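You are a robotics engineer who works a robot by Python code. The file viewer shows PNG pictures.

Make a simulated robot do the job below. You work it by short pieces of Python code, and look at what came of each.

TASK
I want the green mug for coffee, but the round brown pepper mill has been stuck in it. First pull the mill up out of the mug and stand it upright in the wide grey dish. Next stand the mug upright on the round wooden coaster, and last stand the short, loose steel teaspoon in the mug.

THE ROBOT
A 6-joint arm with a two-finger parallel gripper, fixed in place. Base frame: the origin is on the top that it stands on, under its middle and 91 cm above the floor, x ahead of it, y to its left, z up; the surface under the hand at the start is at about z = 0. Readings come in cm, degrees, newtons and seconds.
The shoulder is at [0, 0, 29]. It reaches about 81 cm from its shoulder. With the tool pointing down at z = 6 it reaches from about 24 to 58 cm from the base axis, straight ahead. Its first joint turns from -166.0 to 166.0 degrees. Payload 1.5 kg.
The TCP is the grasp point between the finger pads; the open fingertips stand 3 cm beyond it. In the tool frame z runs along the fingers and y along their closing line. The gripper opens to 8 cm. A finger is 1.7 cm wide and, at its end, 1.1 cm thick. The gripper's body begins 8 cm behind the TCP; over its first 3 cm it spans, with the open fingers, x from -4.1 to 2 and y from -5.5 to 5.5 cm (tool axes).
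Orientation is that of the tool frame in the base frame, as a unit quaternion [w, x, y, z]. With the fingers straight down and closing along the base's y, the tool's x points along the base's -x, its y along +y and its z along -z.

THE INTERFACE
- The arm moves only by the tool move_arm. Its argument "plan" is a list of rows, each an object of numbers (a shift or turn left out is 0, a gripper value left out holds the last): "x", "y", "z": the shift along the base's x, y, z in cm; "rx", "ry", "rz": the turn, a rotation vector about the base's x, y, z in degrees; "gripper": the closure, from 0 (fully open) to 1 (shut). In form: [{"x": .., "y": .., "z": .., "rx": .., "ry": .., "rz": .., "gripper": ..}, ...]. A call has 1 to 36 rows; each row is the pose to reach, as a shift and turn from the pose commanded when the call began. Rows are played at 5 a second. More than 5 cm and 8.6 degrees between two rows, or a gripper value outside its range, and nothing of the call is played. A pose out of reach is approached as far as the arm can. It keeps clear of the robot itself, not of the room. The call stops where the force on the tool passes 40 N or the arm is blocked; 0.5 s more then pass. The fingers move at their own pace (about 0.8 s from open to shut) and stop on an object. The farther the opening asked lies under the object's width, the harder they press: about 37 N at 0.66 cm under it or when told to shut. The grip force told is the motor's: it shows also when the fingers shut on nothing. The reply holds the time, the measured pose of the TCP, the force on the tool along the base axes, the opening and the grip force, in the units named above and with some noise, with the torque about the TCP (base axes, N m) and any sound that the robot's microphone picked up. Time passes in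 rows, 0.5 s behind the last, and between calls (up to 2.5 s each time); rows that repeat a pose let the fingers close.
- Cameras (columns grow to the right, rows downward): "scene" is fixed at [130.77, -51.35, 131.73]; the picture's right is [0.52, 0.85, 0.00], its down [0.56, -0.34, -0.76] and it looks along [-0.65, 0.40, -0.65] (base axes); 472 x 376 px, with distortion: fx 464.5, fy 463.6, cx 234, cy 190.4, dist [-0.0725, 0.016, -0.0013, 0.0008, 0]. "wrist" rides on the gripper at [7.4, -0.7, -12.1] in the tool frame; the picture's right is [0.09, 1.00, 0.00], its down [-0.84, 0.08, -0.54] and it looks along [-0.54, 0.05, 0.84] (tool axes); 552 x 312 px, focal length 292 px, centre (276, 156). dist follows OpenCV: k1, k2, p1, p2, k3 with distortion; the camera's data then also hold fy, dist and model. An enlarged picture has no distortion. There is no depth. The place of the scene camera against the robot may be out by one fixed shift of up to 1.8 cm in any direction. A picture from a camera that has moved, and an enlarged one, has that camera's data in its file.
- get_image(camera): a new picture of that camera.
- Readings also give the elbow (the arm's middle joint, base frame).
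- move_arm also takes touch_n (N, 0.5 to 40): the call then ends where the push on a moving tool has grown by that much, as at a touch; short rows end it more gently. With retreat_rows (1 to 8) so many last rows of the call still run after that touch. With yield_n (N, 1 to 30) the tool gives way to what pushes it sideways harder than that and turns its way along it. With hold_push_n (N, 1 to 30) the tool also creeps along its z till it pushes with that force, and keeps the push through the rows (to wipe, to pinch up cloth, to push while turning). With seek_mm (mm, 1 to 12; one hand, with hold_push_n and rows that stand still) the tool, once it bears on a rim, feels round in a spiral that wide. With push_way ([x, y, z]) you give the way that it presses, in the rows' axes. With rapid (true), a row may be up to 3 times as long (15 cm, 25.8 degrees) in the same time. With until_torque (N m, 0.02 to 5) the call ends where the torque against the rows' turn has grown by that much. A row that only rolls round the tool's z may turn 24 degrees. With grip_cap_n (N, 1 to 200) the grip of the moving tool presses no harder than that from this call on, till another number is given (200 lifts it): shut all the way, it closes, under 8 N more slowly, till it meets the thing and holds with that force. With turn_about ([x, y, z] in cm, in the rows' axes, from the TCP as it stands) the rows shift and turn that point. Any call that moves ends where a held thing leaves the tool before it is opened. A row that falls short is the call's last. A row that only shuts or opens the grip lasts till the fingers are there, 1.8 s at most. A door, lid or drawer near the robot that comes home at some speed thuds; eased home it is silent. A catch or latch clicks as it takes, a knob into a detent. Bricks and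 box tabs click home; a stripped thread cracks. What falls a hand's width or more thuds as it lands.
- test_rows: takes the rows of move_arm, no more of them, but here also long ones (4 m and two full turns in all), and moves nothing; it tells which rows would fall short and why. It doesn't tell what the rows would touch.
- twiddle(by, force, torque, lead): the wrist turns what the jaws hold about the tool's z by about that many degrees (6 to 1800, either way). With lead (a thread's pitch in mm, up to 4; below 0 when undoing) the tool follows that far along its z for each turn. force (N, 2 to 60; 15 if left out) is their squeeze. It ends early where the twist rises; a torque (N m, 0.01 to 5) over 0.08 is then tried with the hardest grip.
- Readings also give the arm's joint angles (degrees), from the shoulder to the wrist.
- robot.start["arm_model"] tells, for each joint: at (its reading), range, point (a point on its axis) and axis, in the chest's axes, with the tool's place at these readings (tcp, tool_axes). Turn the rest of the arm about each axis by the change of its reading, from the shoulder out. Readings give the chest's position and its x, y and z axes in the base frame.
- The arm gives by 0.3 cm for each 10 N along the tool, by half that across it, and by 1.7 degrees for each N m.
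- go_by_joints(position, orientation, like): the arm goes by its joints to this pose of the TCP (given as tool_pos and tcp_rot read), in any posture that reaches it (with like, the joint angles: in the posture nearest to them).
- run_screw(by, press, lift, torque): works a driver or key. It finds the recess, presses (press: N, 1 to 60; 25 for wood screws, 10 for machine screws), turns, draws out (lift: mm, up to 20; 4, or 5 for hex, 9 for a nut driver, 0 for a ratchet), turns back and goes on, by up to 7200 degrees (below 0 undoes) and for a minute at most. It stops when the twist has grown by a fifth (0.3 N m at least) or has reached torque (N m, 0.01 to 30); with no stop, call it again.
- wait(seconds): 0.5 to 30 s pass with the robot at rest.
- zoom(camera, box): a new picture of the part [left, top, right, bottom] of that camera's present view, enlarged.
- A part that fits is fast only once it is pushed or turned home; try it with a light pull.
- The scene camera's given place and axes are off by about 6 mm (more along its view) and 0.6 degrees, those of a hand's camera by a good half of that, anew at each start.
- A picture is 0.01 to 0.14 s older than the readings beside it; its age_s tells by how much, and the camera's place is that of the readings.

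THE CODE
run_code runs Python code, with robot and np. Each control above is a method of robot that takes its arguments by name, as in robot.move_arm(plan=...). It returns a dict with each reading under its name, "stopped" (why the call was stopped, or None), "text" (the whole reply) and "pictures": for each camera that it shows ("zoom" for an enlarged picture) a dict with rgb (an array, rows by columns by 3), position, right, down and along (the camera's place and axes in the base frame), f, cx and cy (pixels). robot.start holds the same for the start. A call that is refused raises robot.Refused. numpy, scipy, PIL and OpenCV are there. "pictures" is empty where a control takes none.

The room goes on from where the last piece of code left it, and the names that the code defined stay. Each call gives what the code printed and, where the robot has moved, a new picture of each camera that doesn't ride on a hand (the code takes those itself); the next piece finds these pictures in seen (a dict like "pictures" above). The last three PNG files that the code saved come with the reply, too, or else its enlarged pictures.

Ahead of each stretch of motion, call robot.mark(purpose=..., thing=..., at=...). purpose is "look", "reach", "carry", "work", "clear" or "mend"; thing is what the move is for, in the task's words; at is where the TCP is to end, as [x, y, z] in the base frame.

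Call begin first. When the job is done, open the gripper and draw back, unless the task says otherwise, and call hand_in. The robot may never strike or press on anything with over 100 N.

Request:
begin()

```text
The code runs in /workdir/runs/start0.
time: 0.0
tool_pos: [8.43, 34.42, 31.47]
tcp_rot: [0.0, 0.001, 1.0, 0.0]
contact_force: [-0.1, 0.8, -0.3]
ft_torque: [0.0, -0.01, -0.04]
finger_gap: 8.02
grip_force: 0.1
joint angles: [-76.1, 8.9, 0.0, 95.8, -26.4, 89.8, 49.7]
elbow: [1.84, 7.31, 58.21]
chest position: [-0.02, 0.01, 28.97]
chest axes: [[1.0, 0.0, 0.0], [0.0, 1.0, 0.0], [0.0, 0.0, 1.0]]
at 0 s; pictures: scene
```

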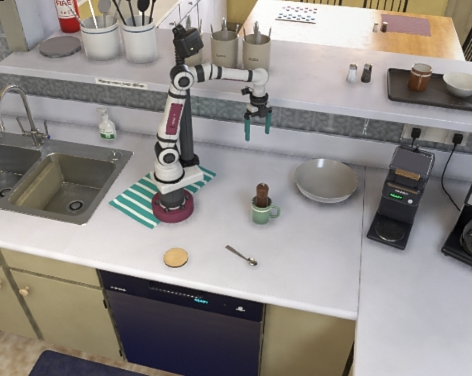

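```python
from PIL import Image
print({k:v for k,v in robot.start.items() if k not in('pictures',)})
def info(p): return {k:v for k,v in p.items() if k!='rgb'}
print({k:info(v) for k,v in robot.start['pictures'].items()})
def save(p,n,s=1):
    im=Image.fromarray(np.asarray(p['rgb']).astype('uint8'))
    if s!=1: im=im.resize((int(im.width*s),int(im.height*s)),Image.LANCZOS)
    im.save(n)
z1=robot.zoom(camera='scene',box=[225,170,305,234])['pictures']['zoom'];print(info(z1),z1['rgb'].shape);save(z1,'z1.png')
z2=robot.zoom(camera='scene',box=[150,205,280,295])['pictures']['zoom'];print(info(z2));save(z2,'z2.png')
w=robot.get_image(camera='wrist')['pictures']['wrist'];print(info(w));save(w,'w.png',2)
```

```text
{'stopped': None, 'text': 'time: 0.0\ntool_pos: [8.43, 34.42, 31.47]\ntcp_rot: [0.0, 0.001, 1.0, 0.0]\ncontact_force: [-0.1, 0.8, -0.3]\nft_torque: [0.0, -0.01, -0.04]\nfinger_gap: 8.02\ngrip_force: 0.1\njoint angles: [-76.1, 8.9, 0.0, 95.8, -26.4, 89.8, 49.7]\nelbow: [1.84, 7.31, 58.21]\nchest position: [-0.02, 0.01, 28.97]\nchest axes: [[1.0, 0.0, 0.0], [0.0, 1.0, 0.0], [0.0, 0.0, 1.0]]', 'time': 0.0, 'tool_pos': [8.43, 34.42, 31.47], 'tcp_rot': [0.0, 0.001, 1.0, 0.0], 'contact_force': [-0.1, 0.8, -0.3], 'ft_torque': [0.0, -0.01, -0.04], 'finger_gap': 8.02, 'grip_force': 0.1, 'joint angles': [-76.1, 8.9, 0.0, 95.8, -26.4, 89.8, 49.7], 'elbow': [1.84, 7.31, 58.21], 'chest position': [-0.02, 0.01, 28.97], 'chest axes': [[1.0, 0.0, 0.0], [0.0, 1.0, 0.0], [0.0, 0.0, 1.0]], 'arm_model': {'at': [-76.13, 8.89, 0.0, 95.75, -26.42, 89.76, 49.66], 'range': [[-164.0, 164.0], [-84.0, 118.0], [0.0, 0.0], [2.0, 147.0], [-164.0, 164.0], [-164.0, 164.0], [-172.0, 172.0]], 'point': [[0.0, 0.0, -10.0], [0.0, 0.0, 0.0], [0.33, 1.35, 8.9], [1.82, 7.38, 29.18], [4.08, 16.53, 29.82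], [8.5, 34.42, 25.0], [8.49, 34.42, 18.0]], 'axis': [[0.0, 0.0, -1.0], [-0.9708, 0.2397, 0.0], [0.0, 0.0, 0.0], [-0.9708, 0.2397, 0.0], [0.2319, 0.9393, -0.2529], [-0.6603, 0.5611, -0.4992], [-0.0009, 0.0006, -1.0]], 'slides': [False, False, False, False, False, False, False], 'tcp': [8.48, 34.43, 2.5], 'tool_axes': [[-1.0, 0.0004, 0.0009], [0.0004, 1.0, 0.0006], [-0.0009, 0.0006, -1.0]]}}
{'scene': {'position': array([130.77, -51.35, 131.73]), 'right': array([0.5216, 0.8532, 0.    ]), 'down': array([ 0.5573, -0.3407, -0.7572]), 'along': array([-0.646 ,  0.395 , -0.6532]), 'f': 464.5, 'cx': 234.0, 'cy': 190.4, 'fy': 463.6, 'dist': array([-0.0725,  0.016 , -0.0013,  0.0008,  0.    ]), 'model': 'radial', 'age_s': 0.067}, 'wrist': {'position': array([ 1.1 , 33.7 , 43.52]), 'right': array([-9.170e-02,  9.958e-01,  4.000e-04]), 'down': array([0.8377, 0.0769, 0.5406]), 'along': array([ 0.5383,  0.0499, -0.8413]), 'f': 291.8, 'cx': 276.0, 'cy': 156.0, 'age_s': 0.035}}
{'position': array([130.77, -51.35, 131.73]), 'right': array([0.5216, 0.8532, 0.    ]), 'down': array([ 0.5573, -0.3407, -0.7572]), 'along': array([-0.646 ,  0.395 , -0.6532]), 'f': 2721.3, 'cx': 53.8, 'cy': 119.7, 'age_s': 0.067} (376, 472, 3)
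{'position': array([130.77, -51.35, 131.73]), 'right': array([0.5216, 0.8532, 0.    ]), 'down': array([ 0.5573, -0.3407, -0.7572]), 'along': array([-0.646 ,  0.395 , -0.6532]), 'f': 1676.2, 'cx': 305.2, 'cy': -28.9, 'age_s': 0.067}
{'position': array([ 1.1 , 33.7 , 43.52]), 'right': array([-9.170e-02,  9.958e-01,  4.000e-04]), 'down': array([0.8377, 0.0769, 0.5406]), 'along': array([ 0.5383,  0.0499, -0.8413]), 'f': 291.8, 'cx': 276.0, 'cy': 156.0, 'age_s': 0.035}
at 0 s; pictures: z1.png, z2.png, w.png
```

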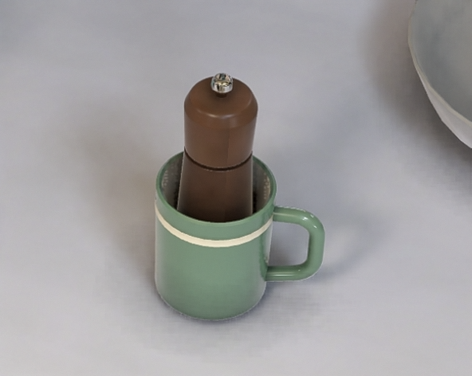

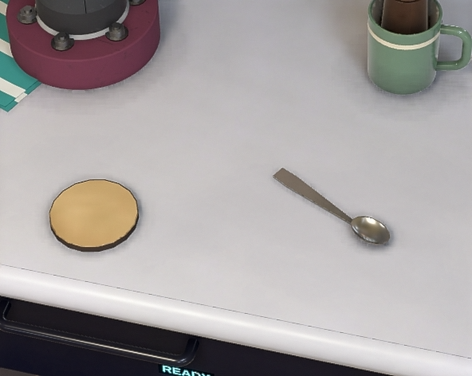

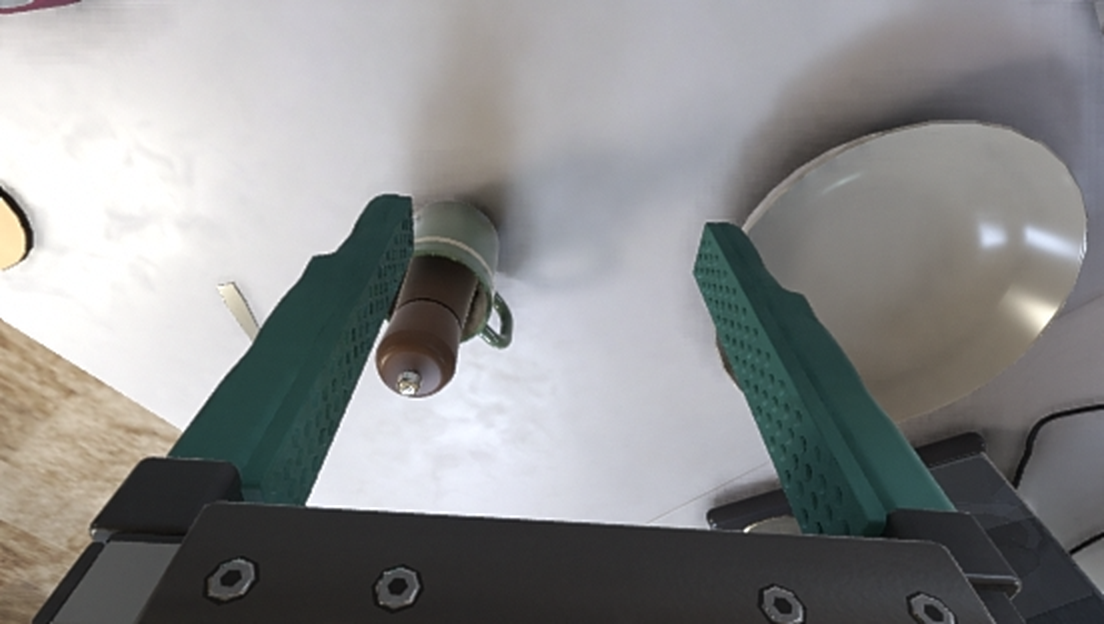

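```python
import cv2
from scipy.spatial.transform import Rotation as Rot, Slerp
from scipy.optimize import least_squares
def ray(p,u,v):
    if 'dist' in p and p['dist'] is not None:
        K=np.array([[p['f'],0,p['cx']],[0,p['fy'],p['cy']],[0,0,1]])
        a,b=cv2.undistortPoints(np.array([[[u,v]]],float),K,np.array(p['dist']))[0,0]
    else: a,b=(u-p['cx'])/p['f'],(v-p['cy'])/p['f']
    d=a*np.array(p['right'])+b*np.array(p['down'])+np.array(p['along'])
    return np.array(p['position'],float),d/np.linalg.norm(d)
def onz(p,u,v,z):
    o,d=ray(p,u,v);return o+d*(z-o[2])/d[2]
def proj(p,X):
    X=np.atleast_2d(X)-np.array(p['position'])
    a=X@p['right']/(X@p['along']);b=X@p['down']/(X@p['along'])
    return np.c_[a*p['f']+p['cx'],b*p['f']+p['cy']]
def tri(*obs):
    A=np.zeros((3,3));b=np.zeros(3);rs=[ray(*o) for o in obs]
    for o,d in rs:
        M=np.eye(3)-np.outer(d,d);A+=M;b+=M@o
    X=np.linalg.solve(A,b)
    return X,[np.linalg.norm(np.cross(X-o,d)) for o,d in rs]
def zoom(c,box): return robot.zoom(camera=c,box=box)['pictures']['zoom']
np.set_printoptions(precision=2,suppress=True)
z3=zoom('scene',[280,145,370,217]);save(z3,'z3.png',2)
w1=zoom('wrist',[165,90,275,210]);save(w1,'w1.png',2);print(info(w1),w1['rgb'].shape)
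save(z1,'z1.png',2)
print(tri((z1,222,79),(w,204,192)))
```

```text
{'position': array([ 1.1 , 33.7 , 43.52]), 'right': array([-0.09,  1.  ,  0.  ]), 'down': array([0.84, 0.08, 0.54]), 'along': array([ 0.54,  0.05, -0.84]), 'f': 758.6, 'cx': 421.6, 'cy': 171.6, 'age_s': 0.035} (312, 552, 3)
(array([21.84, 27.91, 19.35]), [np.float64(0.02604747004558193), np.float64(0.026047470045568205)])
at 0 s; pictures: z3.png, w1.png, z1.png
```

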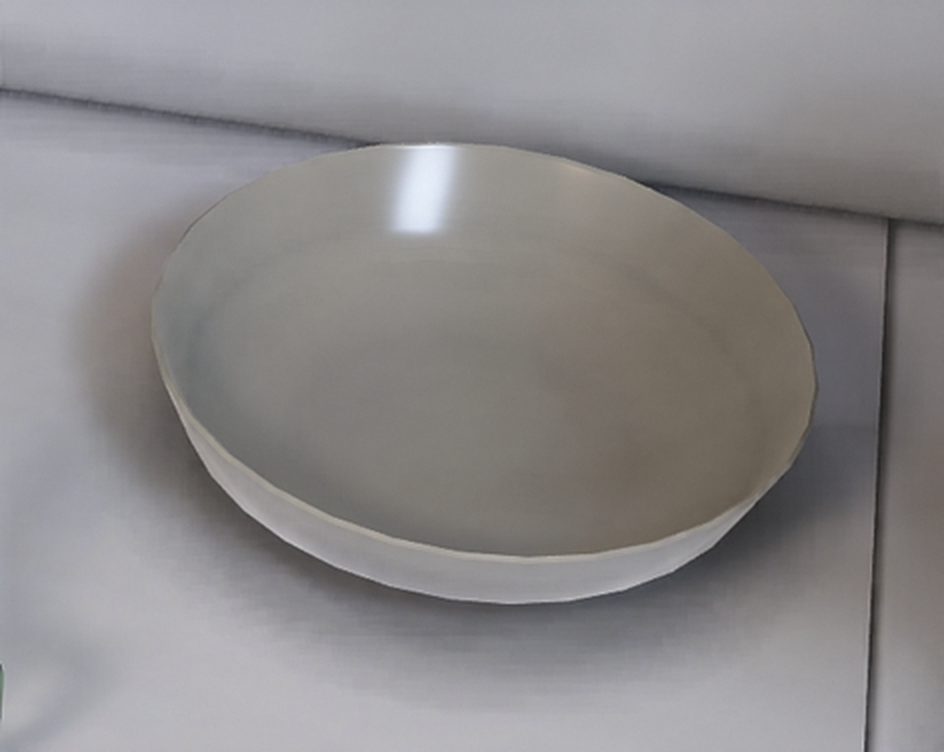

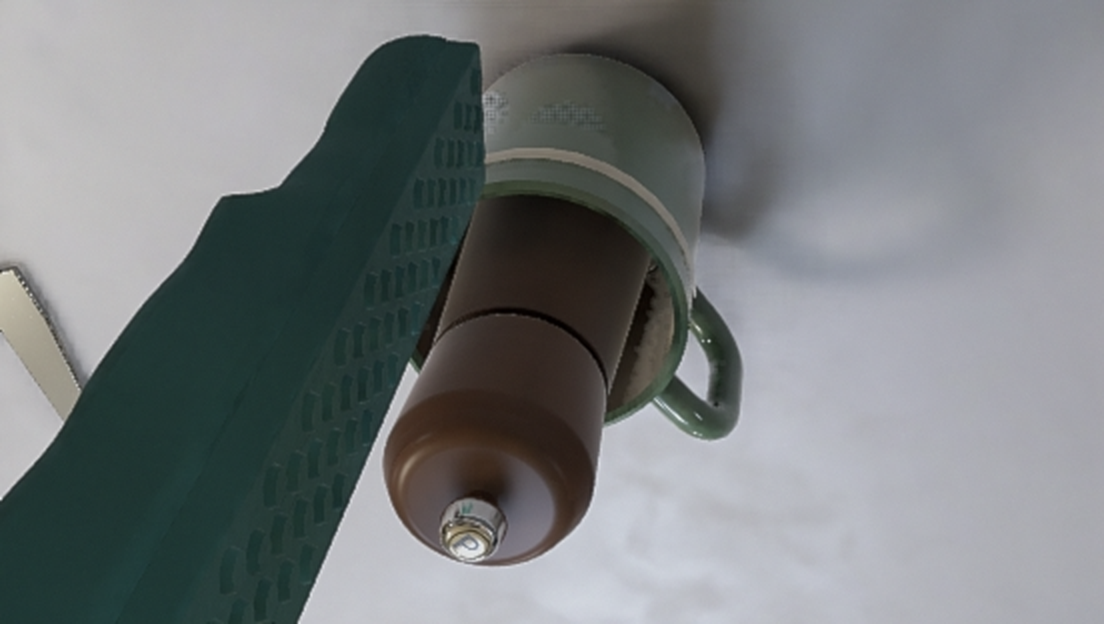

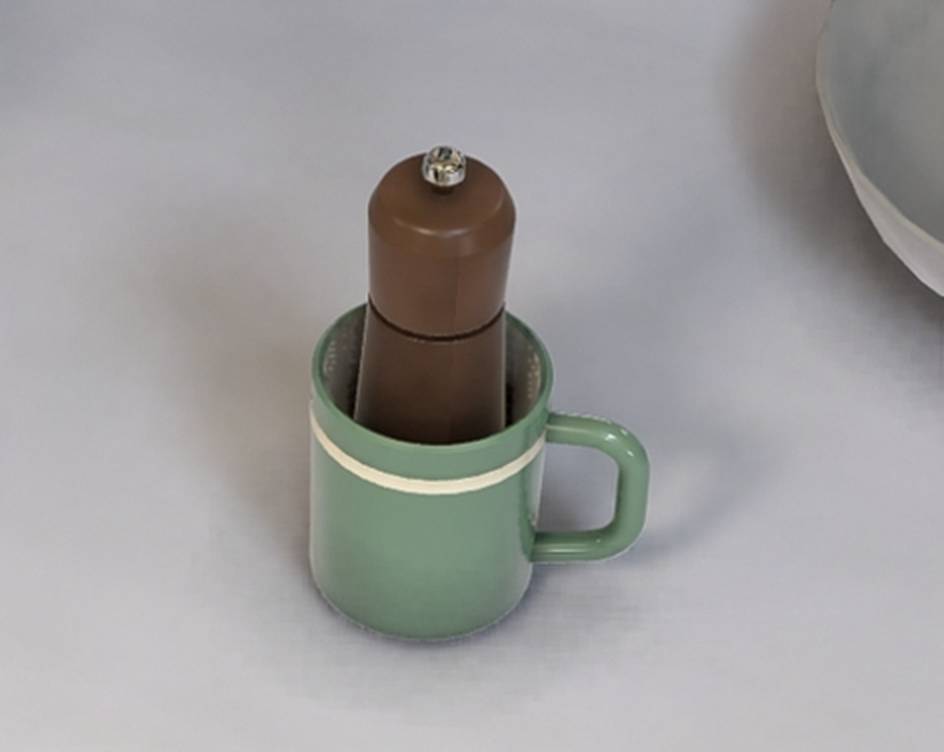

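```python
def fitc(P):
    P=np.array(P)[:,:2];A=np.c_[2*P,np.ones(len(P))];s=np.linalg.lstsq(A,(P**2).sum(1),rcond=None)[0]
    r=np.sqrt(s[2]+s[0]**2+s[1]**2);return s[:2],round(r,2),round(np.std(np.linalg.norm(P-s[:2],axis=1)),3)
def circ(p,pts,z,s=2): return fitc([onz(p,u/s,v/s,z) for u,v in pts])
print('top',tri((z1,444/2,157/2),(w1,467/2,544/2)))
rim_s=[(311,370),(325,333),(360,304),(520,318),(545,347),(554,378),(540,415),(500,441),(435,453),(375,441),(330,411)]
rim_w=[(490,184),(540,181),(600,197),(650,232),(683,280),(690,325),(675,375),(640,408),(608,425),(412,362)]
bot_s=[(312,575),(335,610),(375,632),(420,640),(470,632),(510,607),(530,580)]
bot_w=[(490,88),(530,62),(580,53),(630,65),(675,98),(700,140)]
for z in (8,9,9.5,10,11): print(z,circ(z1,rim_s,z),circ(w1,rim_w,z))
for z in (0,.5):print('bot',circ(z1,bot_s,z),circ(w1,bot_w,z))
dish_s=[(152,320),(185,232),(260,177),(350,148),(440,142),(560,157),(660,192),(760,262),(812,345),(815,410),(760,497),(660,547),(530,561),(400,540),(270,484),(180,400)]
dish_w=[(745,225),(790,178),(860,140),(950,121),(1020,133),(1070,180),(1087,240),(1065,305),(1010,365),(940,405)]
for z in (4,5,6,7,8): print('dish',z,circ(z3,dish_s,z),circ(w,dish_w,z))
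z4=zoom('scene',[225,85,295,150]);save(z4,'z4.png',2)
z5=zoom('scene',[145,232,215,288]);save(z5,'z5.png',2)
z6=zoom('scene',[208,228,278,284]);save(z6,'z6.png',2)
print(proj(z4,[[8.43,34.42-4.5,28.47],[8.43,34.42+4.5,28.47]])*2)
```

```text
top (array([22.01, 27.86, 19.54]), [np.float64(0.03122737599465299), np.float64(0.03122737599465462)])
8 (array([19.94, 29.32]), np.float64(4.1), np.float64(0.027)) (array([23.62, 27.44]), np.float64(4.08), np.float64(0.022))
9 (array([20.84, 28.67]), np.float64(4.06), np.float64(0.027)) (array([22.99, 27.62]), np.float64(3.97), np.float64(0.021))
9.5 (array([21.28, 28.34]), np.float64(4.05), np.float64(0.026)) (array([22.67, 27.71]), np.float64(3.91), np.float64(0.021))
10 (array([21.73, 28.02]), np.float64(4.03), np.float64(0.026)) (array([22.36, 27.8 ]), np.float64(3.85), np.float64(0.021))
11 (array([22.63, 27.37]), np.float64(4.0), np.float64(0.026)) (array([21.72, 27.97]), np.float64(3.74), np.float64(0.02))
bot (array([20.71, 28.63]), np.float64(3.83), np.float64(0.039)) (array([23.03, 27.54]), np.float64(3.77), np.float64(0.011))
bot (array([21.12, 28.32]), np.float64(3.82), np.float64(0.038)) (array([22.78, 27.61]), np.float64(3.73), np.float64(0.011))
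dish 4 (array([18.11, 64.72]), np.float64(13.8), np.float64(0.103)) (array([22.75, 62.56]), np.float64(14.01), np.float64(0.161))
dish 5 (array([18.99, 63.81]), np.float64(13.69), np.float64(0.102)) (array([22.2 , 61.83]), np.float64(13.65), np.float64(0.157))
dish 6 (array([19.87, 62.9 ]), np.float64(13.58), np.float64(0.101)) (array([21.65, 61.1 ]), np.float64(13.3), np.float64(0.153))
dish 7 (array([20.75, 61.99]), np.float64(13.47), np.float64(0.101)) (array([21.1 , 60.37]), np.float64(12.94), np.float64(0.149))
dish 8 (array([21.63, 61.08]), np.float64(13.37), np.float64(0.1)) (array([20.56, 59.64]), np.float64(12.59), np.float64(0.145))
[[337.43 689.09]
 [559.01 609.63]]
at 0 s; pictures: z4.png, z5.png, z6.png
```

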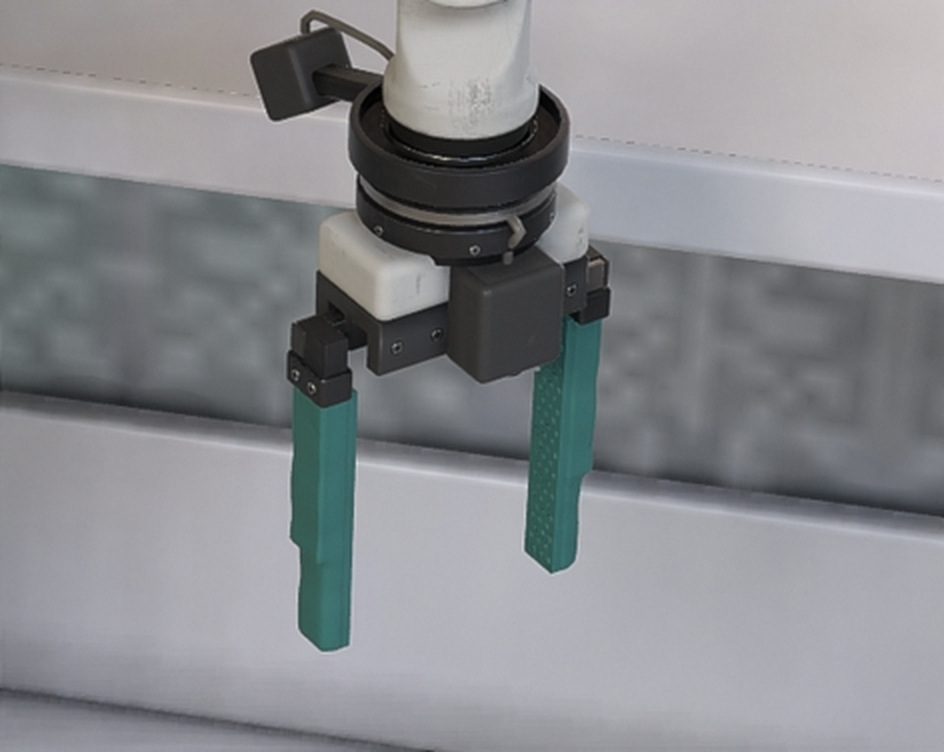

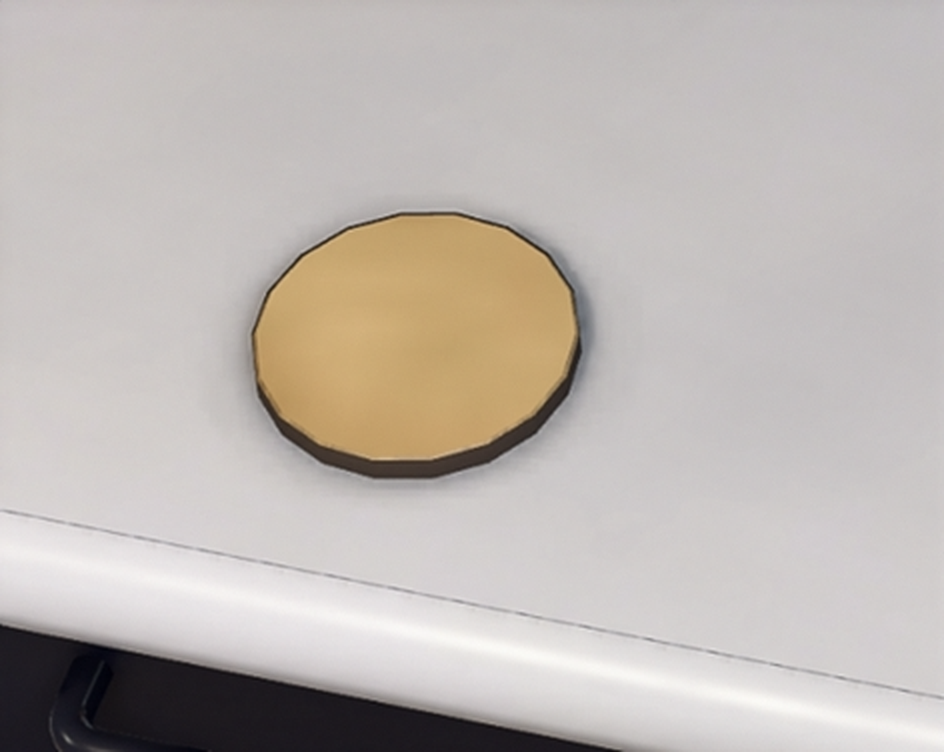

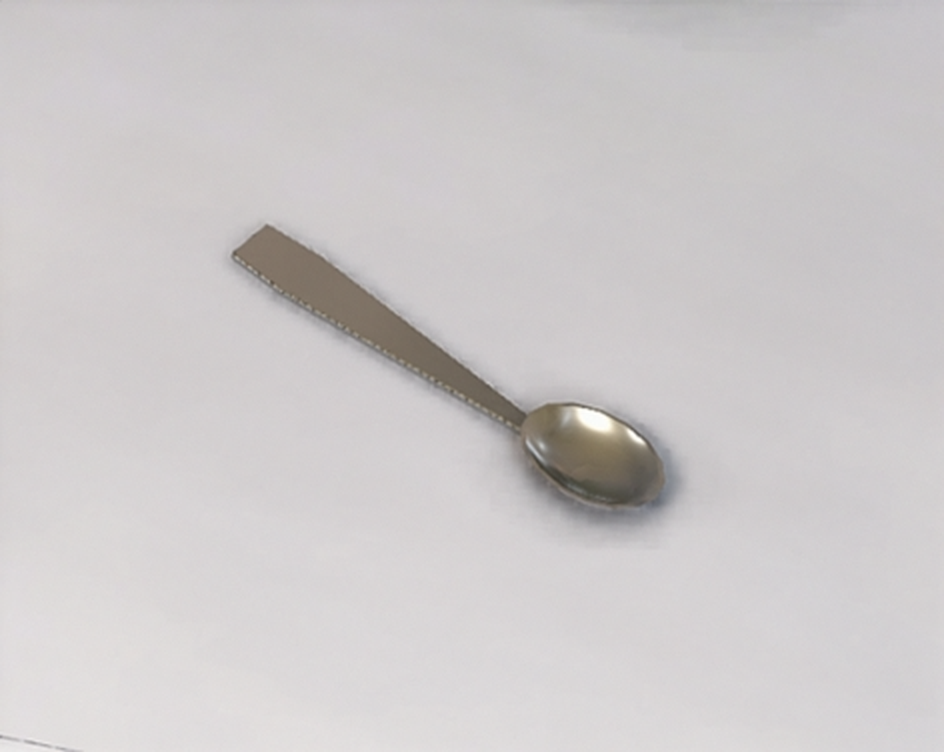

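```python
z7=zoom('scene',[138,175,208,231]);save(z7,'z7.png',2)
print(proj(z7,[[0,0,0]])*2)
T=np.array([8.43,34.42,31.47])
print(proj(w,[T+[a,b,-3] for a in(-.85,.85) for b in (-4,4)])*2)
w2=zoom('wrist',[0,70,150,190]);save(w2,'w2.png',2)
w3=zoom('wrist',[340,45,552,230]);save(w3,'w3.png',2)
```

```text
[[495.96 511.01]]
[[410.85 203.94]
 [698.03 228.49]
 [413.11 258.97]
 [685.05 280.94]]
at 0 s; pictures: z7.png, w2.png, w3.png
```

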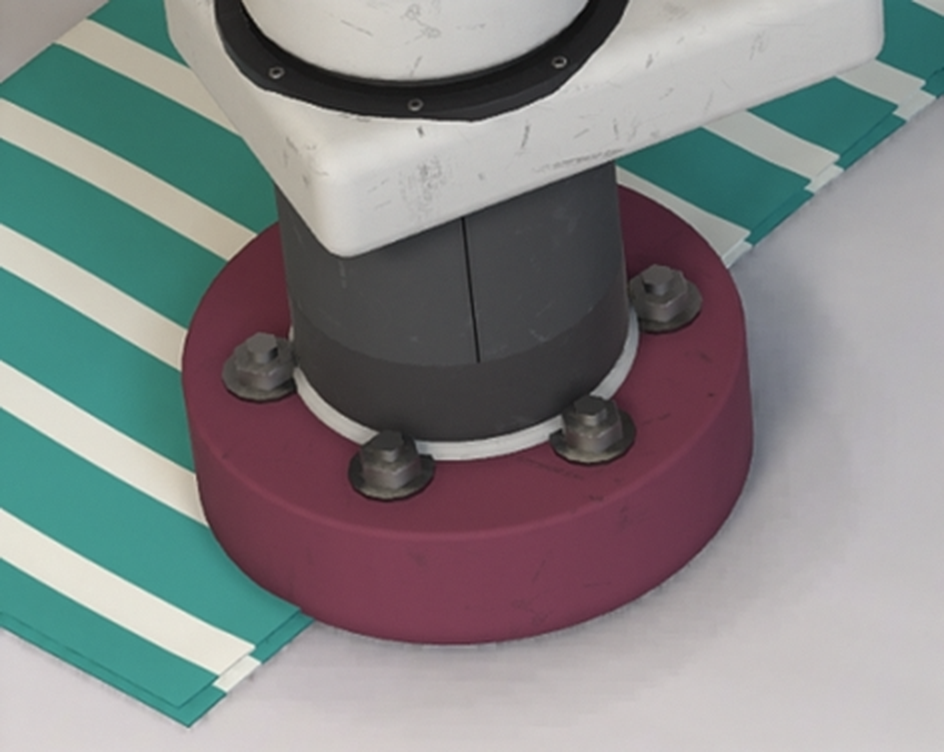

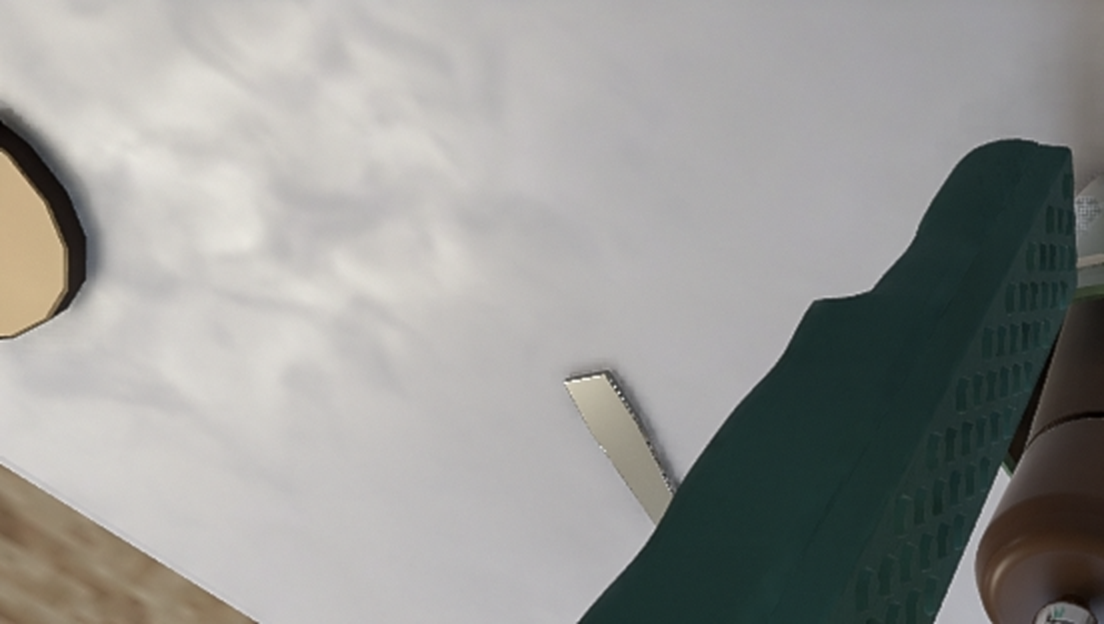

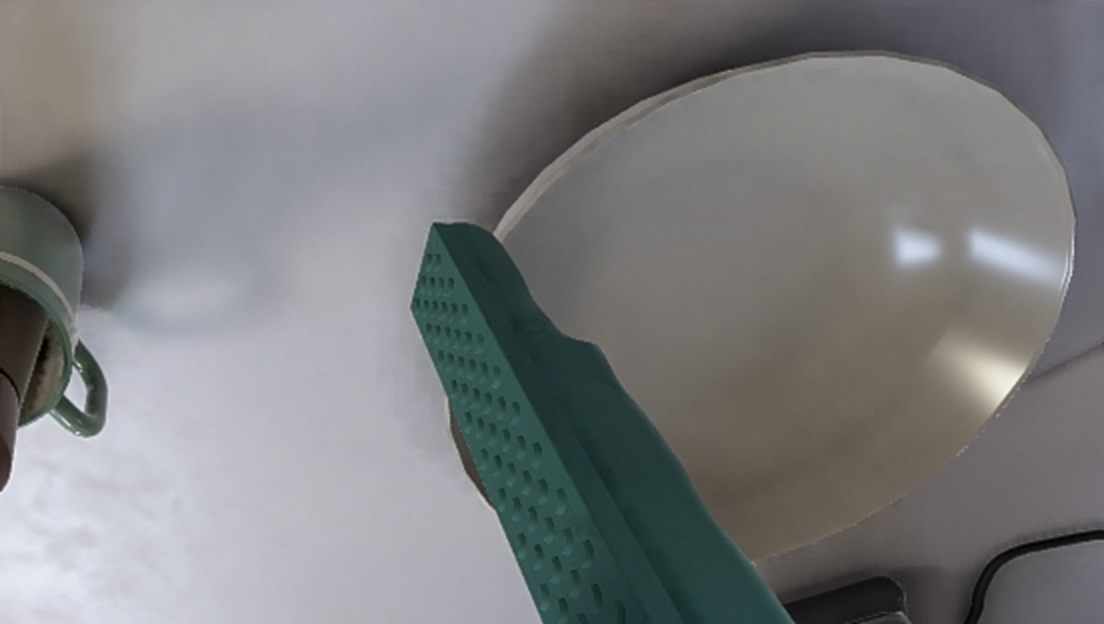

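```python
base_b=[(208,525),(250,580),(310,619),(380,638),(460,644),(540,634),(620,608),(690,560),(735,505),(752,455)]
print(circ(z7,base_b,0))
# finger tip corners in z4
print(proj(z4,[T+[.85,-4,-3],T+[.85,-5.1,-3],T+[-.85,-5.1,-3],T+[-.85,4,-3],T+[.85,4,-3],T+[.85,5.1,-3]])*2)
def sh(p,d):
    q=dict(p);q['position']=np.array(p['position'])+d;return q
def res(d):
    r=list(circ(sh(z7,d),base_b,0)[0])
    pp=proj(sh(z4,d),[T+[.85,-4,-3],T+[-.85,4,-3],T+[.85,4,-3]])*2-np.array([(349,645),(526,551),(552,573)])
    r+=list(pp.ravel()/35/1.5)
    r.append(0.3*d@z7['along'])
    return r
s=least_squares(res,np.zeros(3));D=s.x;print(D,s.fun)
for z in (8.5,9,9.5,10): print(z,circ(sh(z1,D),rim_s,z),circ(w1,rim_w,z))
print('bot',circ(sh(z1,D),bot_s,0),circ(w1,bot_w,0))
print('top',tri((sh(z1,D),444/2,157/2),(w1,467/2,544/2)))
for z in (4,5,6,7): print('dish',z,circ(sh(z3,D),dish_s,z),circ(w,dish_w,z))
co=[(252,335),(268,290),(300,254),(345,228),(402,213),(457,212),(509,226),(550,253),(575,290),(581,332),(569,378),(537,415),(490,446),(433,461),(373,462),(320,447),(279,418),(256,379)]
print('coaster',circ(sh(z5,D),co,0.7), circ(sh(z5,D),[(258,395),(281,434),(323,463),(375,477),(435,477),(491,462),(538,431),(570,393)],0))
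print('coaster w',circ(w2,[(0,110),(40,150),(70,195),(87,240),(86,280),(70,310)],0))
for z in(.3,.8):
  print('spoon',[onz(sh(z6,D),u/2,v/2,z) for u,v in [(233,253),(267,225),(522,422),(660,490)]],[onz(w2,u/2,v/2,z) for u,v in [(564,380),(607,374)]])
seam_s=[(369,298),(385,322),(415,336),(445,339),(480,329),(503,310)]
seam_w=[(440,335),(470,317),(510,310),(550,319),(585,343),(606,375)]
for z in(12,13,14):print('seam',z,circ(sh(z1,D),seam_s,z),circ(w1,seam_w,z))
print('handle',tri((sh(z1,D),630/2,445/2),(w1,712/2,425/2)))
```

```text
(array([-2.82,  0.71]), np.float64(8.59), np.float64(0.025))
[[363.78 697.13]
 [336.1  707.1 ]
 [308.67 681.99]
 [532.84 601.94]
 [561.09 626.06]
 [587.69 616.48]]
[ 1.23 -0.2  -1.46] [-0.11 -0.07  0.01 -0.07 -0.13 -0.07 -0.09 -0.03  0.02]
8.5 (array([22.92, 27.85]), np.float64(4.03), np.float64(0.026)) (array([23.31, 27.53]), np.float64(4.02), np.float64(0.022))
9 (array([23.37, 27.52]), np.float64(4.01), np.float64(0.026)) (array([22.99, 27.62]), np.float64(3.97), np.float64(0.021))
9.5 (array([23.82, 27.2 ]), np.float64(4.0), np.float64(0.026)) (array([22.67, 27.71]), np.float64(3.91), np.float64(0.021))
10 (array([24.27, 26.87]), np.float64(3.98), np.float64(0.026)) (array([22.36, 27.8 ]), np.float64(3.85), np.float64(0.021))
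bot (array([23.16, 27.54]), np.float64(3.79), np.float64(0.038)) (array([23.03, 27.54]), np.float64(3.77), np.float64(0.011))
top (array([23.27, 27.56, 18.14]), [np.float64(0.02706218301773514), np.float64(0.02706218301773136)])
dish 4 (array([20.62, 63.2 ]), np.float64(13.64), np.float64(0.102)) (array([22.75, 62.56]), np.float64(14.01), np.float64(0.161))
dish 5 (array([21.5 , 62.29]), np.float64(13.53), np.float64(0.101)) (array([22.2 , 61.83]), np.float64(13.65), np.float64(0.157))
dish 6 (array([22.39, 61.38]), np.float64(13.43), np.float64(0.1)) (array([21.65, 61.1 ]), np.float64(13.3), np.float64(0.153))
dish 7 (array([23.27, 60.47]), np.float64(13.32), np.float64(0.099)) (array([21.1 , 60.37]), np.float64(12.94), np.float64(0.149))
coaster (array([ 24.69, -11.03]), np.float64(4.57), np.float64(0.023)) (array([ 24.68, -11.02]), np.float64(4.56), np.float64(0.016))
coaster w (array([ 24.05, -11.46]), np.float64(5.07), np.float64(0.009))
spoon [array([29.51,  7.21,  0.3 ]), array([29.1 ,  8.57,  0.3 ]), array([38.98, 10.8 ,  0.3 ]), array([42.95, 12.69,  0.3 ])] [array([28.76,  7.47,  0.3 ]), array([28.4 ,  8.92,  0.3 ])]
spoon [array([29.91,  6.98,  0.8 ]), array([29.5 ,  8.34,  0.8 ]), array([39.34, 10.56,  0.8 ]), array([43.3 , 12.44,  0.8 ])] [array([28.44,  7.77,  0.8 ]), array([28.08,  9.21,  0.8 ])]
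seam 12 (array([22.98, 27.81]), np.float64(2.27), np.float64(0.022)) (array([23.39, 27.5 ]), np.float64(2.33), np.float64(0.011))
seam 13 (array([23.9 , 27.14]), np.float64(2.25), np.float64(0.022)) (array([22.69, 27.69]), np.float64(2.26), np.float64(0.011))
seam 14 (array([24.82, 26.47]), np.float64(2.23), np.float64(0.022)) (array([21.98, 27.89]), np.float64(2.18), np.float64(0.011))
handle (array([27.89, 32.35,  6.82]), [np.float64(0.11337775677506463), np.float64(0.11337775677507832)])
at 0 s; pictures: none, as the robot has not moved
```

```python
from scipy.interpolate import CubicSpline, PchipInterpolator
AM=robot.start['arm_model'];IDX=[0,1,3,4,5,6]
def fk(q):
    R=np.eye(3);t=np.zeros(3);pts=[]
    for k,i in enumerate(IDX):
        a=np.array(AM['axis'][i]);a=a/np.linalg.norm(a);p=np.array(AM['point'][i])
        pts.append(R@p+t+[0,0,29])
        Ri=Rot.from_rotvec(a*np.radians(q[k]-AM['at'][i])).as_matrix()
        t=t+R@(p-Ri@p);R=R@Ri
    return R@np.array(AM['tcp'])+t+[0,0,29],R@np.array(AM['tool_axes']).T,pts
LO=np.array([AM['range'][i][0] for i in IDX]);HI=np.array([AM['range'][i][1] for i in IDX])
def ik(P,R,q0):
    def f(q):
        p,r,_=fk(q);return np.r_[p-P,np.degrees(Rot.from_matrix(r@R.as_matrix().T).as_rotvec())*.3]
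    s=least_squares(f,np.clip(q0,LO+.01,HI-.01),bounds=(LO,HI));return s.x,np.linalg.norm(s.fun)
R0=Rot.from_matrix(np.diag([-1.,1,-1]))
def ori(az,tilt=0): return Rot.from_euler('z',az,degrees=True)*Rot.from_euler('y',-tilt,degrees=True)*R0
q0=np.array([AM['at'][i] for i in IDX])
print(ori(70,30).as_matrix())
for n,P,R in [('mill',[23.1,27.55,14],ori(70,30)),('mill pre',[21.5,23.3,21.8],ori(70,30)),('mill up',[23.1,27.55,25],ori(70,30)),('dish up',[21.9,61.7,20],ori(70,30)),('dish',[21.9,61.7,14],ori(70,30))]:
    print(n,*ik(np.array(P),R,q0))
for az in (0,25,45,70):
  for sgn in(1,-1):
    off=sgn*3.8*np.array([-np.sin(np.radians(az)),np.cos(np.radians(az)),0])
    print('mug',az,sgn,*ik(np.array([23.1,27.55,8.5])+off,ori(az),q0),*ik(np.array([24.6,-11,9.2])+off,ori(az),q0))
qs,e=ik(np.array([31,8.7,3.1]),ori(19),q0);print('spoon',qs,e)
for az in (-100,-70,-45,-24,0,19,45,70):
    R=ori(az,-68);d=np.array([np.cos(np.radians(az)),np.sin(np.radians(az)),0])
    tip=np.array([24.6,-11,1.3])-12.2*(d*np.cos(np.radians(68))-np.array([0,0,np.sin(np.radians(68))]))
    P=tip-2.85*R.as_matrix()[:,2]
    print(az,P,*ik(P,R,qs),*ik(P+[0,0,10],R,qs))
```

```text
[[-0.3  -0.94  0.17]
 [-0.81  0.34  0.47]
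 [-0.5   0.   -0.87]]
mill [ -41.38   14.77  138.88   88.15   16.02 -121.57] 2.953342563378743e-14
mill pre [-35.77  -5.72 141.2   34.7   28.77 -77.08] 1.2715151271875795e-14
mill up [-41.39  -2.67 130.05  21.01  33.6  -60.3 ] 9.490994479602708e-15
dish up [-70.55  55.26  49.31 -14.38  52.95 -13.24] 9.993848371100718e-15
dish [-70.55  59.2   54.04 -11.53  42.7  -10.22] 9.15907875471786e-15
mug 0 1 [-53.62  35.45 107.96 -11.01  42.49  42.61] 3.0724000369215025e-14 [ 16.32  18.41 139.49  -6.48  25.56 -22.8 ] 7.679109494185222e-13
mug 0 -1 [-45.8   28.31 122.52  -8.64  33.8   37.15] 1.8462115843401236e-14 [ 31.04  21.93 132.66  -7.48  29.41 -38.52] 8.331420701925335e-11
mug 25 1 [-55.26  33.88 111.16 -10.48  40.58  19.78] 1.1215282507323504e-13 [ 18.2   16.8  142.59  -6.03  23.84 -49.23] 2.582755484747793e-14
mug 25 -1 [-44.3   29.95 119.18  -9.18  35.79  10.12] 2.347677874243068e-14 [ 28.87  23.35 129.9   -7.9   30.98 -61.77] 2.6643741830508018e-14
mug 45 1 [-55.98  32.34 114.31  -9.96  38.7    1.01] 4.3781028735396536e-12 [ 20.79  15.93 144.23  -5.8   22.93 -71.58] 5.046875916760643e-14
mug 45 -1 [-43.95  31.52 115.96  -9.7   37.71 -10.74] 1.3627994230410625e-14 [ 26.65  24.06 128.51  -8.11  31.78 -79.75] 2.7833966412573454e-14
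mug 70 1 [-55.9   30.33 118.39  -9.3   36.26 -23.4 ] 8.385368157046299e-11 [  24.77   15.62  144.82   -5.71   22.61 -100.49] 6.55339041885563e-14
mug 70 -1 [-44.54  33.51 111.92 -10.36  40.13 -35.81] 2.654688704853152e-14 [  23.6    24.31  128.01   -8.18   32.06 -101.78] 1.6411295356319326e-14
spoon [-15.67  36.92 124.46  -5.43  21.51  -8.76] 2.0606464907273704e-14
-100 [24.93 -9.1  13.68] [ 54.29  46.88 112.74  11.39  99.54 -16.05] 1.3002847243606038e-14 [ 54.29  30.73 114.04   3.53 115.04 -13.72] 9.519588705099498e-14
-70 [23.94 -9.19 13.68] [ 42.82  52.69  97.1  -14.09 117.07 -25.92] 2.176812612070036e-12 [ 42.82  38.65  98.38 -24.72 135.85 -31.99] 2.411103889987449e-14
-45 [23.24 -9.64 13.68] [ 32.7   56.04  88.79 -34.3  128.38 -38.75] 5.671711095532996e-11 [ 32.7   42.8   90.1  -50.54 151.44 -53.19] 3.8026574740989356e-13
-24 [ 22.84 -10.22  13.68] [ 24.06  57.    86.45 -48.34 131.93 -48.32] 2.0669209178289295e-11 [ 24.06  43.96  87.78 -68.32 157.44 -68.31] 4.3904801607634054e-10
0 [ 22.67 -11.    13.68] [ 14.18  55.73  89.54 -58.69 127.28 -53.47] 5.853297526618602e-13 [ 14.19  42.43  90.85 -75.95 149.74 -72.82] 1.3934996729323996e-13
19 [ 22.78 -11.63  13.68] [  6.49  53.16  95.91 -63.78 118.59 -52.96] 1.4314181818458716e-14 [  6.5   39.25  97.19 -77.11 137.77 -70.48] 4.582921371324459e-12
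45 [ 23.24 -12.36  13.68] [ -3.6   48.28 108.79 -70.38 103.58 -47.41] 1.9969723985359035e-11 [ -3.59  32.75 110.07 -78.9  119.72 -64.48] 2.0801999433227893e-11
70 [ 23.94 -12.81  13.68] [-12.33  43.3  124.07 -80.53  89.46 -37.38] 2.2374914617756318e-14 [-12.33  24.88 125.45 -84.03 103.1  -57.01] 2.8069456434145646e-14
at 0 s; pictures: none, as the robot has not moved
```

```python
G=np.array([23.1,27.55,14.2])
for tl in (24,27):
  for az in (-10,0,10,20,35,70,90):
    R=ori(az,tl);zt=R.as_matrix()[:,2];q=q0;out=[]
    for P in (G-9*zt,G,G+[0,0,11]):
        q,e=ik(P,R,q);out.append(np.round(q).astype(int))
    print(tl,az,*out)
  for z in (25,21,14.2): print('   dish',z,*ik(np.array([21.9,61.7,z]),ori(70,tl),q0),*ik(np.array([21.9,61.7,z]),ori(55,tl),q0))
```

```text
24 -10 [-71   9 119 -47  60  84] [-64  21 123 -53  42  98] [-64   8 115 -46  63  73]
24 0 [-70   6 124 -46  54  77] [-63  19 127 -55  36  93] [-63   5 118 -44  57  65]
24 10 [-68   2 128 -44  47  68] [-62  18 130 -56  29  87] [-62   3 121 -41  51  56]
24 20 [-64  -1 132 -40  41  56] [-59  16 132 -56  23  80] [-59   1 123 -36  46  44]
24 35 [-58  -4 135 -28  32  31] [-55  14 135 -49  13  60] [-55  -1 125 -25  39  20]
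24 70 [-40  -3 134  15  35 -58] [-43  15 134  45  16 -77] [-43  -1 125   8  41 -50]
24 90 [-33   2 128  19  47 -93] [ -39   18  130   41   29 -102] [-39   3 121  14  51 -83]
   dish 25 [-70.53  67.94  11.81 -26.85  90.13 -26.09] 0.23527810012098518 [-72.91  68.07  11.81 -34.23  90.67  -8.75] 0.459403605459558
   dish 21 [-70.53  63.68  28.48 -21.33  75.26 -20.5 ] 1.7480474040436563e-14 [-72.92  66.77  22.24 -30.77  80.7   -3.67] 1.5828885870565503e-13
   dish 14.2 [-70.53  65.05  39.6  -16.4   60.04 -15.46] 1.4246712008077164e-14 [-72.92  66.68  36.28 -26.12  63.71   4.38] 5.164482185564062e-11
27 -10 [-73  10 120 -51  61  89] [-66  22 124 -58  43 104] [-66   8 116 -50  63  78]
27 0 [-72   6 126 -51  54  84] [-65  20 128 -62  36 101] [-65   5 119 -48  57  71]
27 10 [-70   2 131 -50  46  76] [-63  18 131 -66  29  98] [-63   2 123 -45  50  62]
27 20 [-67  -2 135 -47  39  65] [-61  16 134 -70  22  95] [-61   0 125 -41  43  50]
27 35 [-60  -6 139 -34  28  40] [-56  14 137 -74  11  87] [-56  -2 128 -28  35  26]
27 70 [-38  -5 138  24  32 -66] [-42  14 137  66  15 -98] [-42  -2 127  14  37 -54]
27 90 [ -30    2  131   26   46 -100] [ -37   18  131   51   29 -113] [-37   2 123  19  50 -88]
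   dish 25 [-70.54  59.05  30.56 -21.17  74.7  -20.29] 1.0044966535047e-10 [-73.26  62.07  24.54 -31.68  80.19  -3.09] 5.4437983180836995e-12
   dish 21 [-70.54  58.35  40.07 -17.64  63.92 -16.68] 2.787856913255592e-11 [-73.26  60.21  36.41 -28.31  67.99   2.91] 1.8705184655691805e-12
   dish 14.2 [-70.54  61.62  47.56 -13.79  51.04 -12.69] 5.2779478585200063e-14 [-73.26  63.05  44.67 -25.76  54.83   9.54] 1.5849741698542024e-10
at 0 s; pictures: none, as the robot has not moved
```

```python
def q2R(q): return Rot.from_quat([q[1],q[2],q[3],q[0]])
CUR={'P':np.array([8.45,34.42,31.5]),'R':R0,'g':0.0}
def build(wps,v=3.2,wv=6.0,nmin=3,hold=0):
    # wps: list of (P,R,g); one flowing spline from the present pose
    Ps=[CUR['P']]+[np.array(a[0],float) for a in wps];Rs=[CUR['R']]+[a[1] for a in wps];gs=[CUR['g']]+[a[2] for a in wps]
    seg=[max(np.linalg.norm(Ps[i+1]-Ps[i])/v,np.degrees((Rs[i+1]*Rs[i].inv()).magnitude())/wv,1e-3) for i in range(len(wps))]
    s=np.r_[0,np.cumsum(seg)]
    fp=PchipInterpolator(s,np.array(Ps)-Ps[0]);fr=PchipInterpolator(s,np.array([(r*Rs[0].inv()).as_rotvec(degrees=True) for r in Rs]));fg=PchipInterpolator(s,gs)
    n=max(nmin,int(np.ceil(s[-1]+2)))
    while True:
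        k=np.arange(n);sp=np.minimum(1,np.minimum((k+1)/3,(n-k)/3.5));u=np.cumsum(sp)/sp.sum()*s[-1]
        P=fp(u);RV=fr(u);g=np.clip(fg(u),0,1)
        dP=np.linalg.norm(np.diff(np.r_[[[0,0,0]],P],axis=0),axis=1);dR=np.linalg.norm(np.diff(np.r_[[[0,0,0]],RV],axis=0),axis=1)
        if dP.max()<4.9 and dR.max()<8.4: break
        n+=1
    rows=[dict(x=float(p[0]),y=float(p[1]),z=float(p[2]),rx=float(r[0]),ry=float(r[1]),rz=float(r[2]),gripper=float(gg)) for p,r,gg in zip(P,RV,g)]
    return rows+[rows[-1]]*hold
LAST=robot.start
def check(rows,show=True):
    q=np.array([LAST['joint angles'][i] for i in IDX])
    for r in rows:
        P=CUR['P']+[r['x'],r['y'],r['z']];R=Rot.from_rotvec([r['rx'],r['ry'],r['rz']],degrees=True)*CUR['R']
        q,e=ik(P,R,q)
        if show: print(P,np.round(q),round(e,2))
    print(robot.test_rows(plan=rows)['text'])
def go(wps,v=3.2,wv=6.0,nmin=3,hold=0,**kw):
    global LAST
    rows=build(wps,v,wv,nmin,hold)
    r=robot.move_arm(plan=rows,**kw);LAST=r
    if r['stopped']: CUR.update(P=np.array(r['tool_pos']),R=q2R(r['tcp_rot']),g=wps[-1][2])
    else: CUR.update(P=np.array(wps[-1][0],float),R=wps[-1][1],g=wps[-1][2])
    print(len(rows),'rows; aim',wps[-1][0]);print(r['text'].split('elbow')[0],'| stopped:',r['stopped'], '|', r['text'].split('chest axes')[-1][40:])
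    return r
def grip(g,**kw):
    global LAST
    r=robot.move_arm(plan=[dict(gripper=float(g))],**kw);LAST=r;CUR['g']=g
    print(r['text'].split('joint')[0],r['stopped'],'|', r['text'].split('chest axes')[-1][40:]);return r
Rm=ori(25,25);zt=Rm.as_matrix()[:,2]
pre=G-8*zt
wps=[(G-13*zt+[-1.2,1.2,0],ori(22,22),0),(pre,Rm,0)]
rows=build(wps);check(rows)
t=robot.test_rows(plan=rows)
robot.mark(purpose='reach',thing='round brown pepper mill',at=G.tolist())
r=go(wps)
wa=robot.get_image(camera='wrist')['pictures']['wrist'];save(wa,'wa.png',2)
```

```text
[ 8.97 33.56 31.47] [-76.   7.  98. -28.  88.  49.] 0.0
[10.03 31.95 31.2 ] [-76.   3. 103. -30.  84.  48.] 0.0
[11.67 29.86 30.38] [-75.  -1. 111. -32.  77.  47.] 0.0
[13.36 28.21 29.17] [-74.  -5. 118. -34.  69.  46.] 0.0
[15.09 27.05 27.68] [-72.  -6. 124. -35.  61.  47.] 0.0
[16.85 26.44 26.04] [-69.  -6. 128. -36.  53.  47.] 0.0
[18.42 26.22 24.07] [-66.  -5. 132. -38.  44.  49.] 0.0
[19.49 26.13 22.34] [-64.  -2. 134. -39.  38.  52.] 0.0
[20.04 26.12 21.45] [-63.  -1. 135. -40.  34.  54.] 0.0
every row is in reach
9 rows; aim [20.04 26.12 21.45]
time: 2.2
tool_pos: [20.19, 26.15, 21.4]
tcp_rot: [0.21, -0.209, 0.954, 0.047]
contact_force: [0.3, 0.3, -0.6]
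ft_torque: [-0.04, -0.01, -0.01]
finger_gap: 8.02
grip_force: 0.1
joint angles: [-62.3, -0.6, 0.0, 134.4, -39.8, 34.3, 53.6]
 | stopped: None | 0, 0.0, 1.0]]
at 2 s; pictures: scene, wa.png
```

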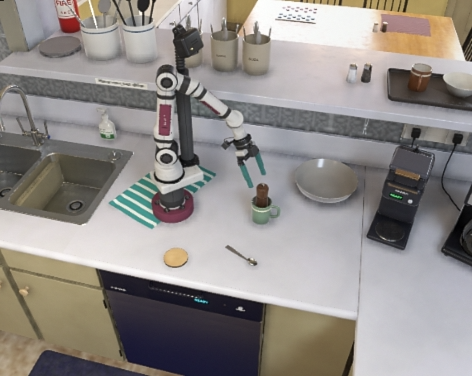

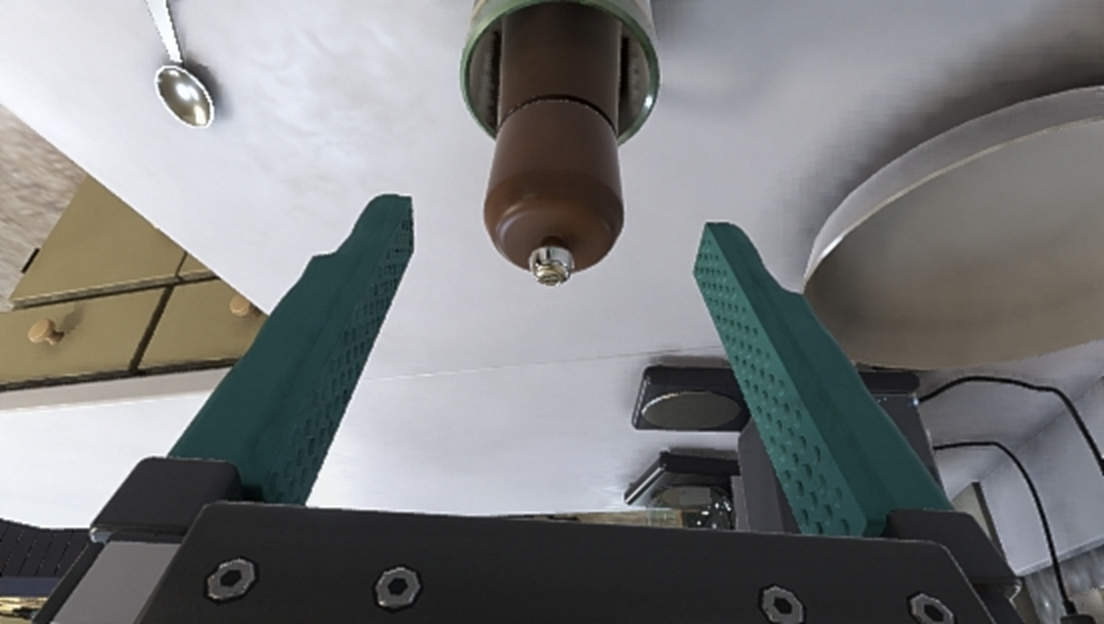

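```python
wb=zoom('wrist',[210,0,350,150]);save(wb,'wb.png',2)
print(tri((wa,550/2,273/2),(w1,467/2,544/2)),tri((wa,550/2,273/2),(sh(z1,D),222,78.5)))
print(onz(wa,275,136.5,18.1))
for z in (8.5,8.8,9.1): print(circ(wa,[(461,75),(466,40),(485,8),(470,112),(495,138),(620,144),(648,115),(661,75),(655,40),(632,8)],z))
for z in (12,12.3,12.6):print(circ(wa,[(501,124),(520,104),(556,96),(590,106),(614,128)],z))
print('spoon tip',tri((wa,207/2,126/2),(sh(z6,D),330,245)),onz(wa,207/2,126/2,.8),'neck',tri((wa,176/2,64/2),(sh(z6,D),261,211)))
for z in (5,5.5,6):print(circ(wa,[(804,285),(830,245),(880,207),(950,168),(1030,135),(1100,119),(870,364),(960,367),(1050,352)],z))
z8=zoom('scene',[222,140,302,230]);save(z8,'z8.png',2)
```

```text
(array([23.2 , 27.56, 18.12]), [np.float64(0.05242468144626254), np.float64(0.05242468144626283)]) (array([23.21, 27.62, 18.06]), [np.float64(0.023301063712085478), np.float64(0.023301063712082962)])
[23.15 27.56 18.1 ]
(array([23.17, 27.6 ]), np.float64(4.1), np.float64(0.042))
(array([22.97, 27.49]), np.float64(4.04), np.float64(0.041))
(array([22.78, 27.39]), np.float64(3.98), np.float64(0.041))
(array([23.39, 27.7 ]), np.float64(2.3), np.float64(0.027))
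(array([23.15, 27.57]), np.float64(2.26), np.float64(0.027))
(array([22.91, 27.44]), np.float64(2.22), np.float64(0.026))
spoon tip (array([42.87, 12.81,  0.15]), [np.float64(0.05066931574953094), np.float64(0.050669315749528744)]) [42.16 13.03  0.8 ] neck (array([38.86, 10.97,  0.09]), [np.float64(0.0753464135333001), np.float64(0.07534641353330458)])
(array([22.42, 62.53]), np.float64(13.62), np.float64(0.065))
(array([22.16, 61.66]), np.float64(13.34), np.float64(0.064))
(array([21.9 , 60.79]), np.float64(13.06), np.float64(0.062))
at 2 s; pictures: wb.png, z8.png
```

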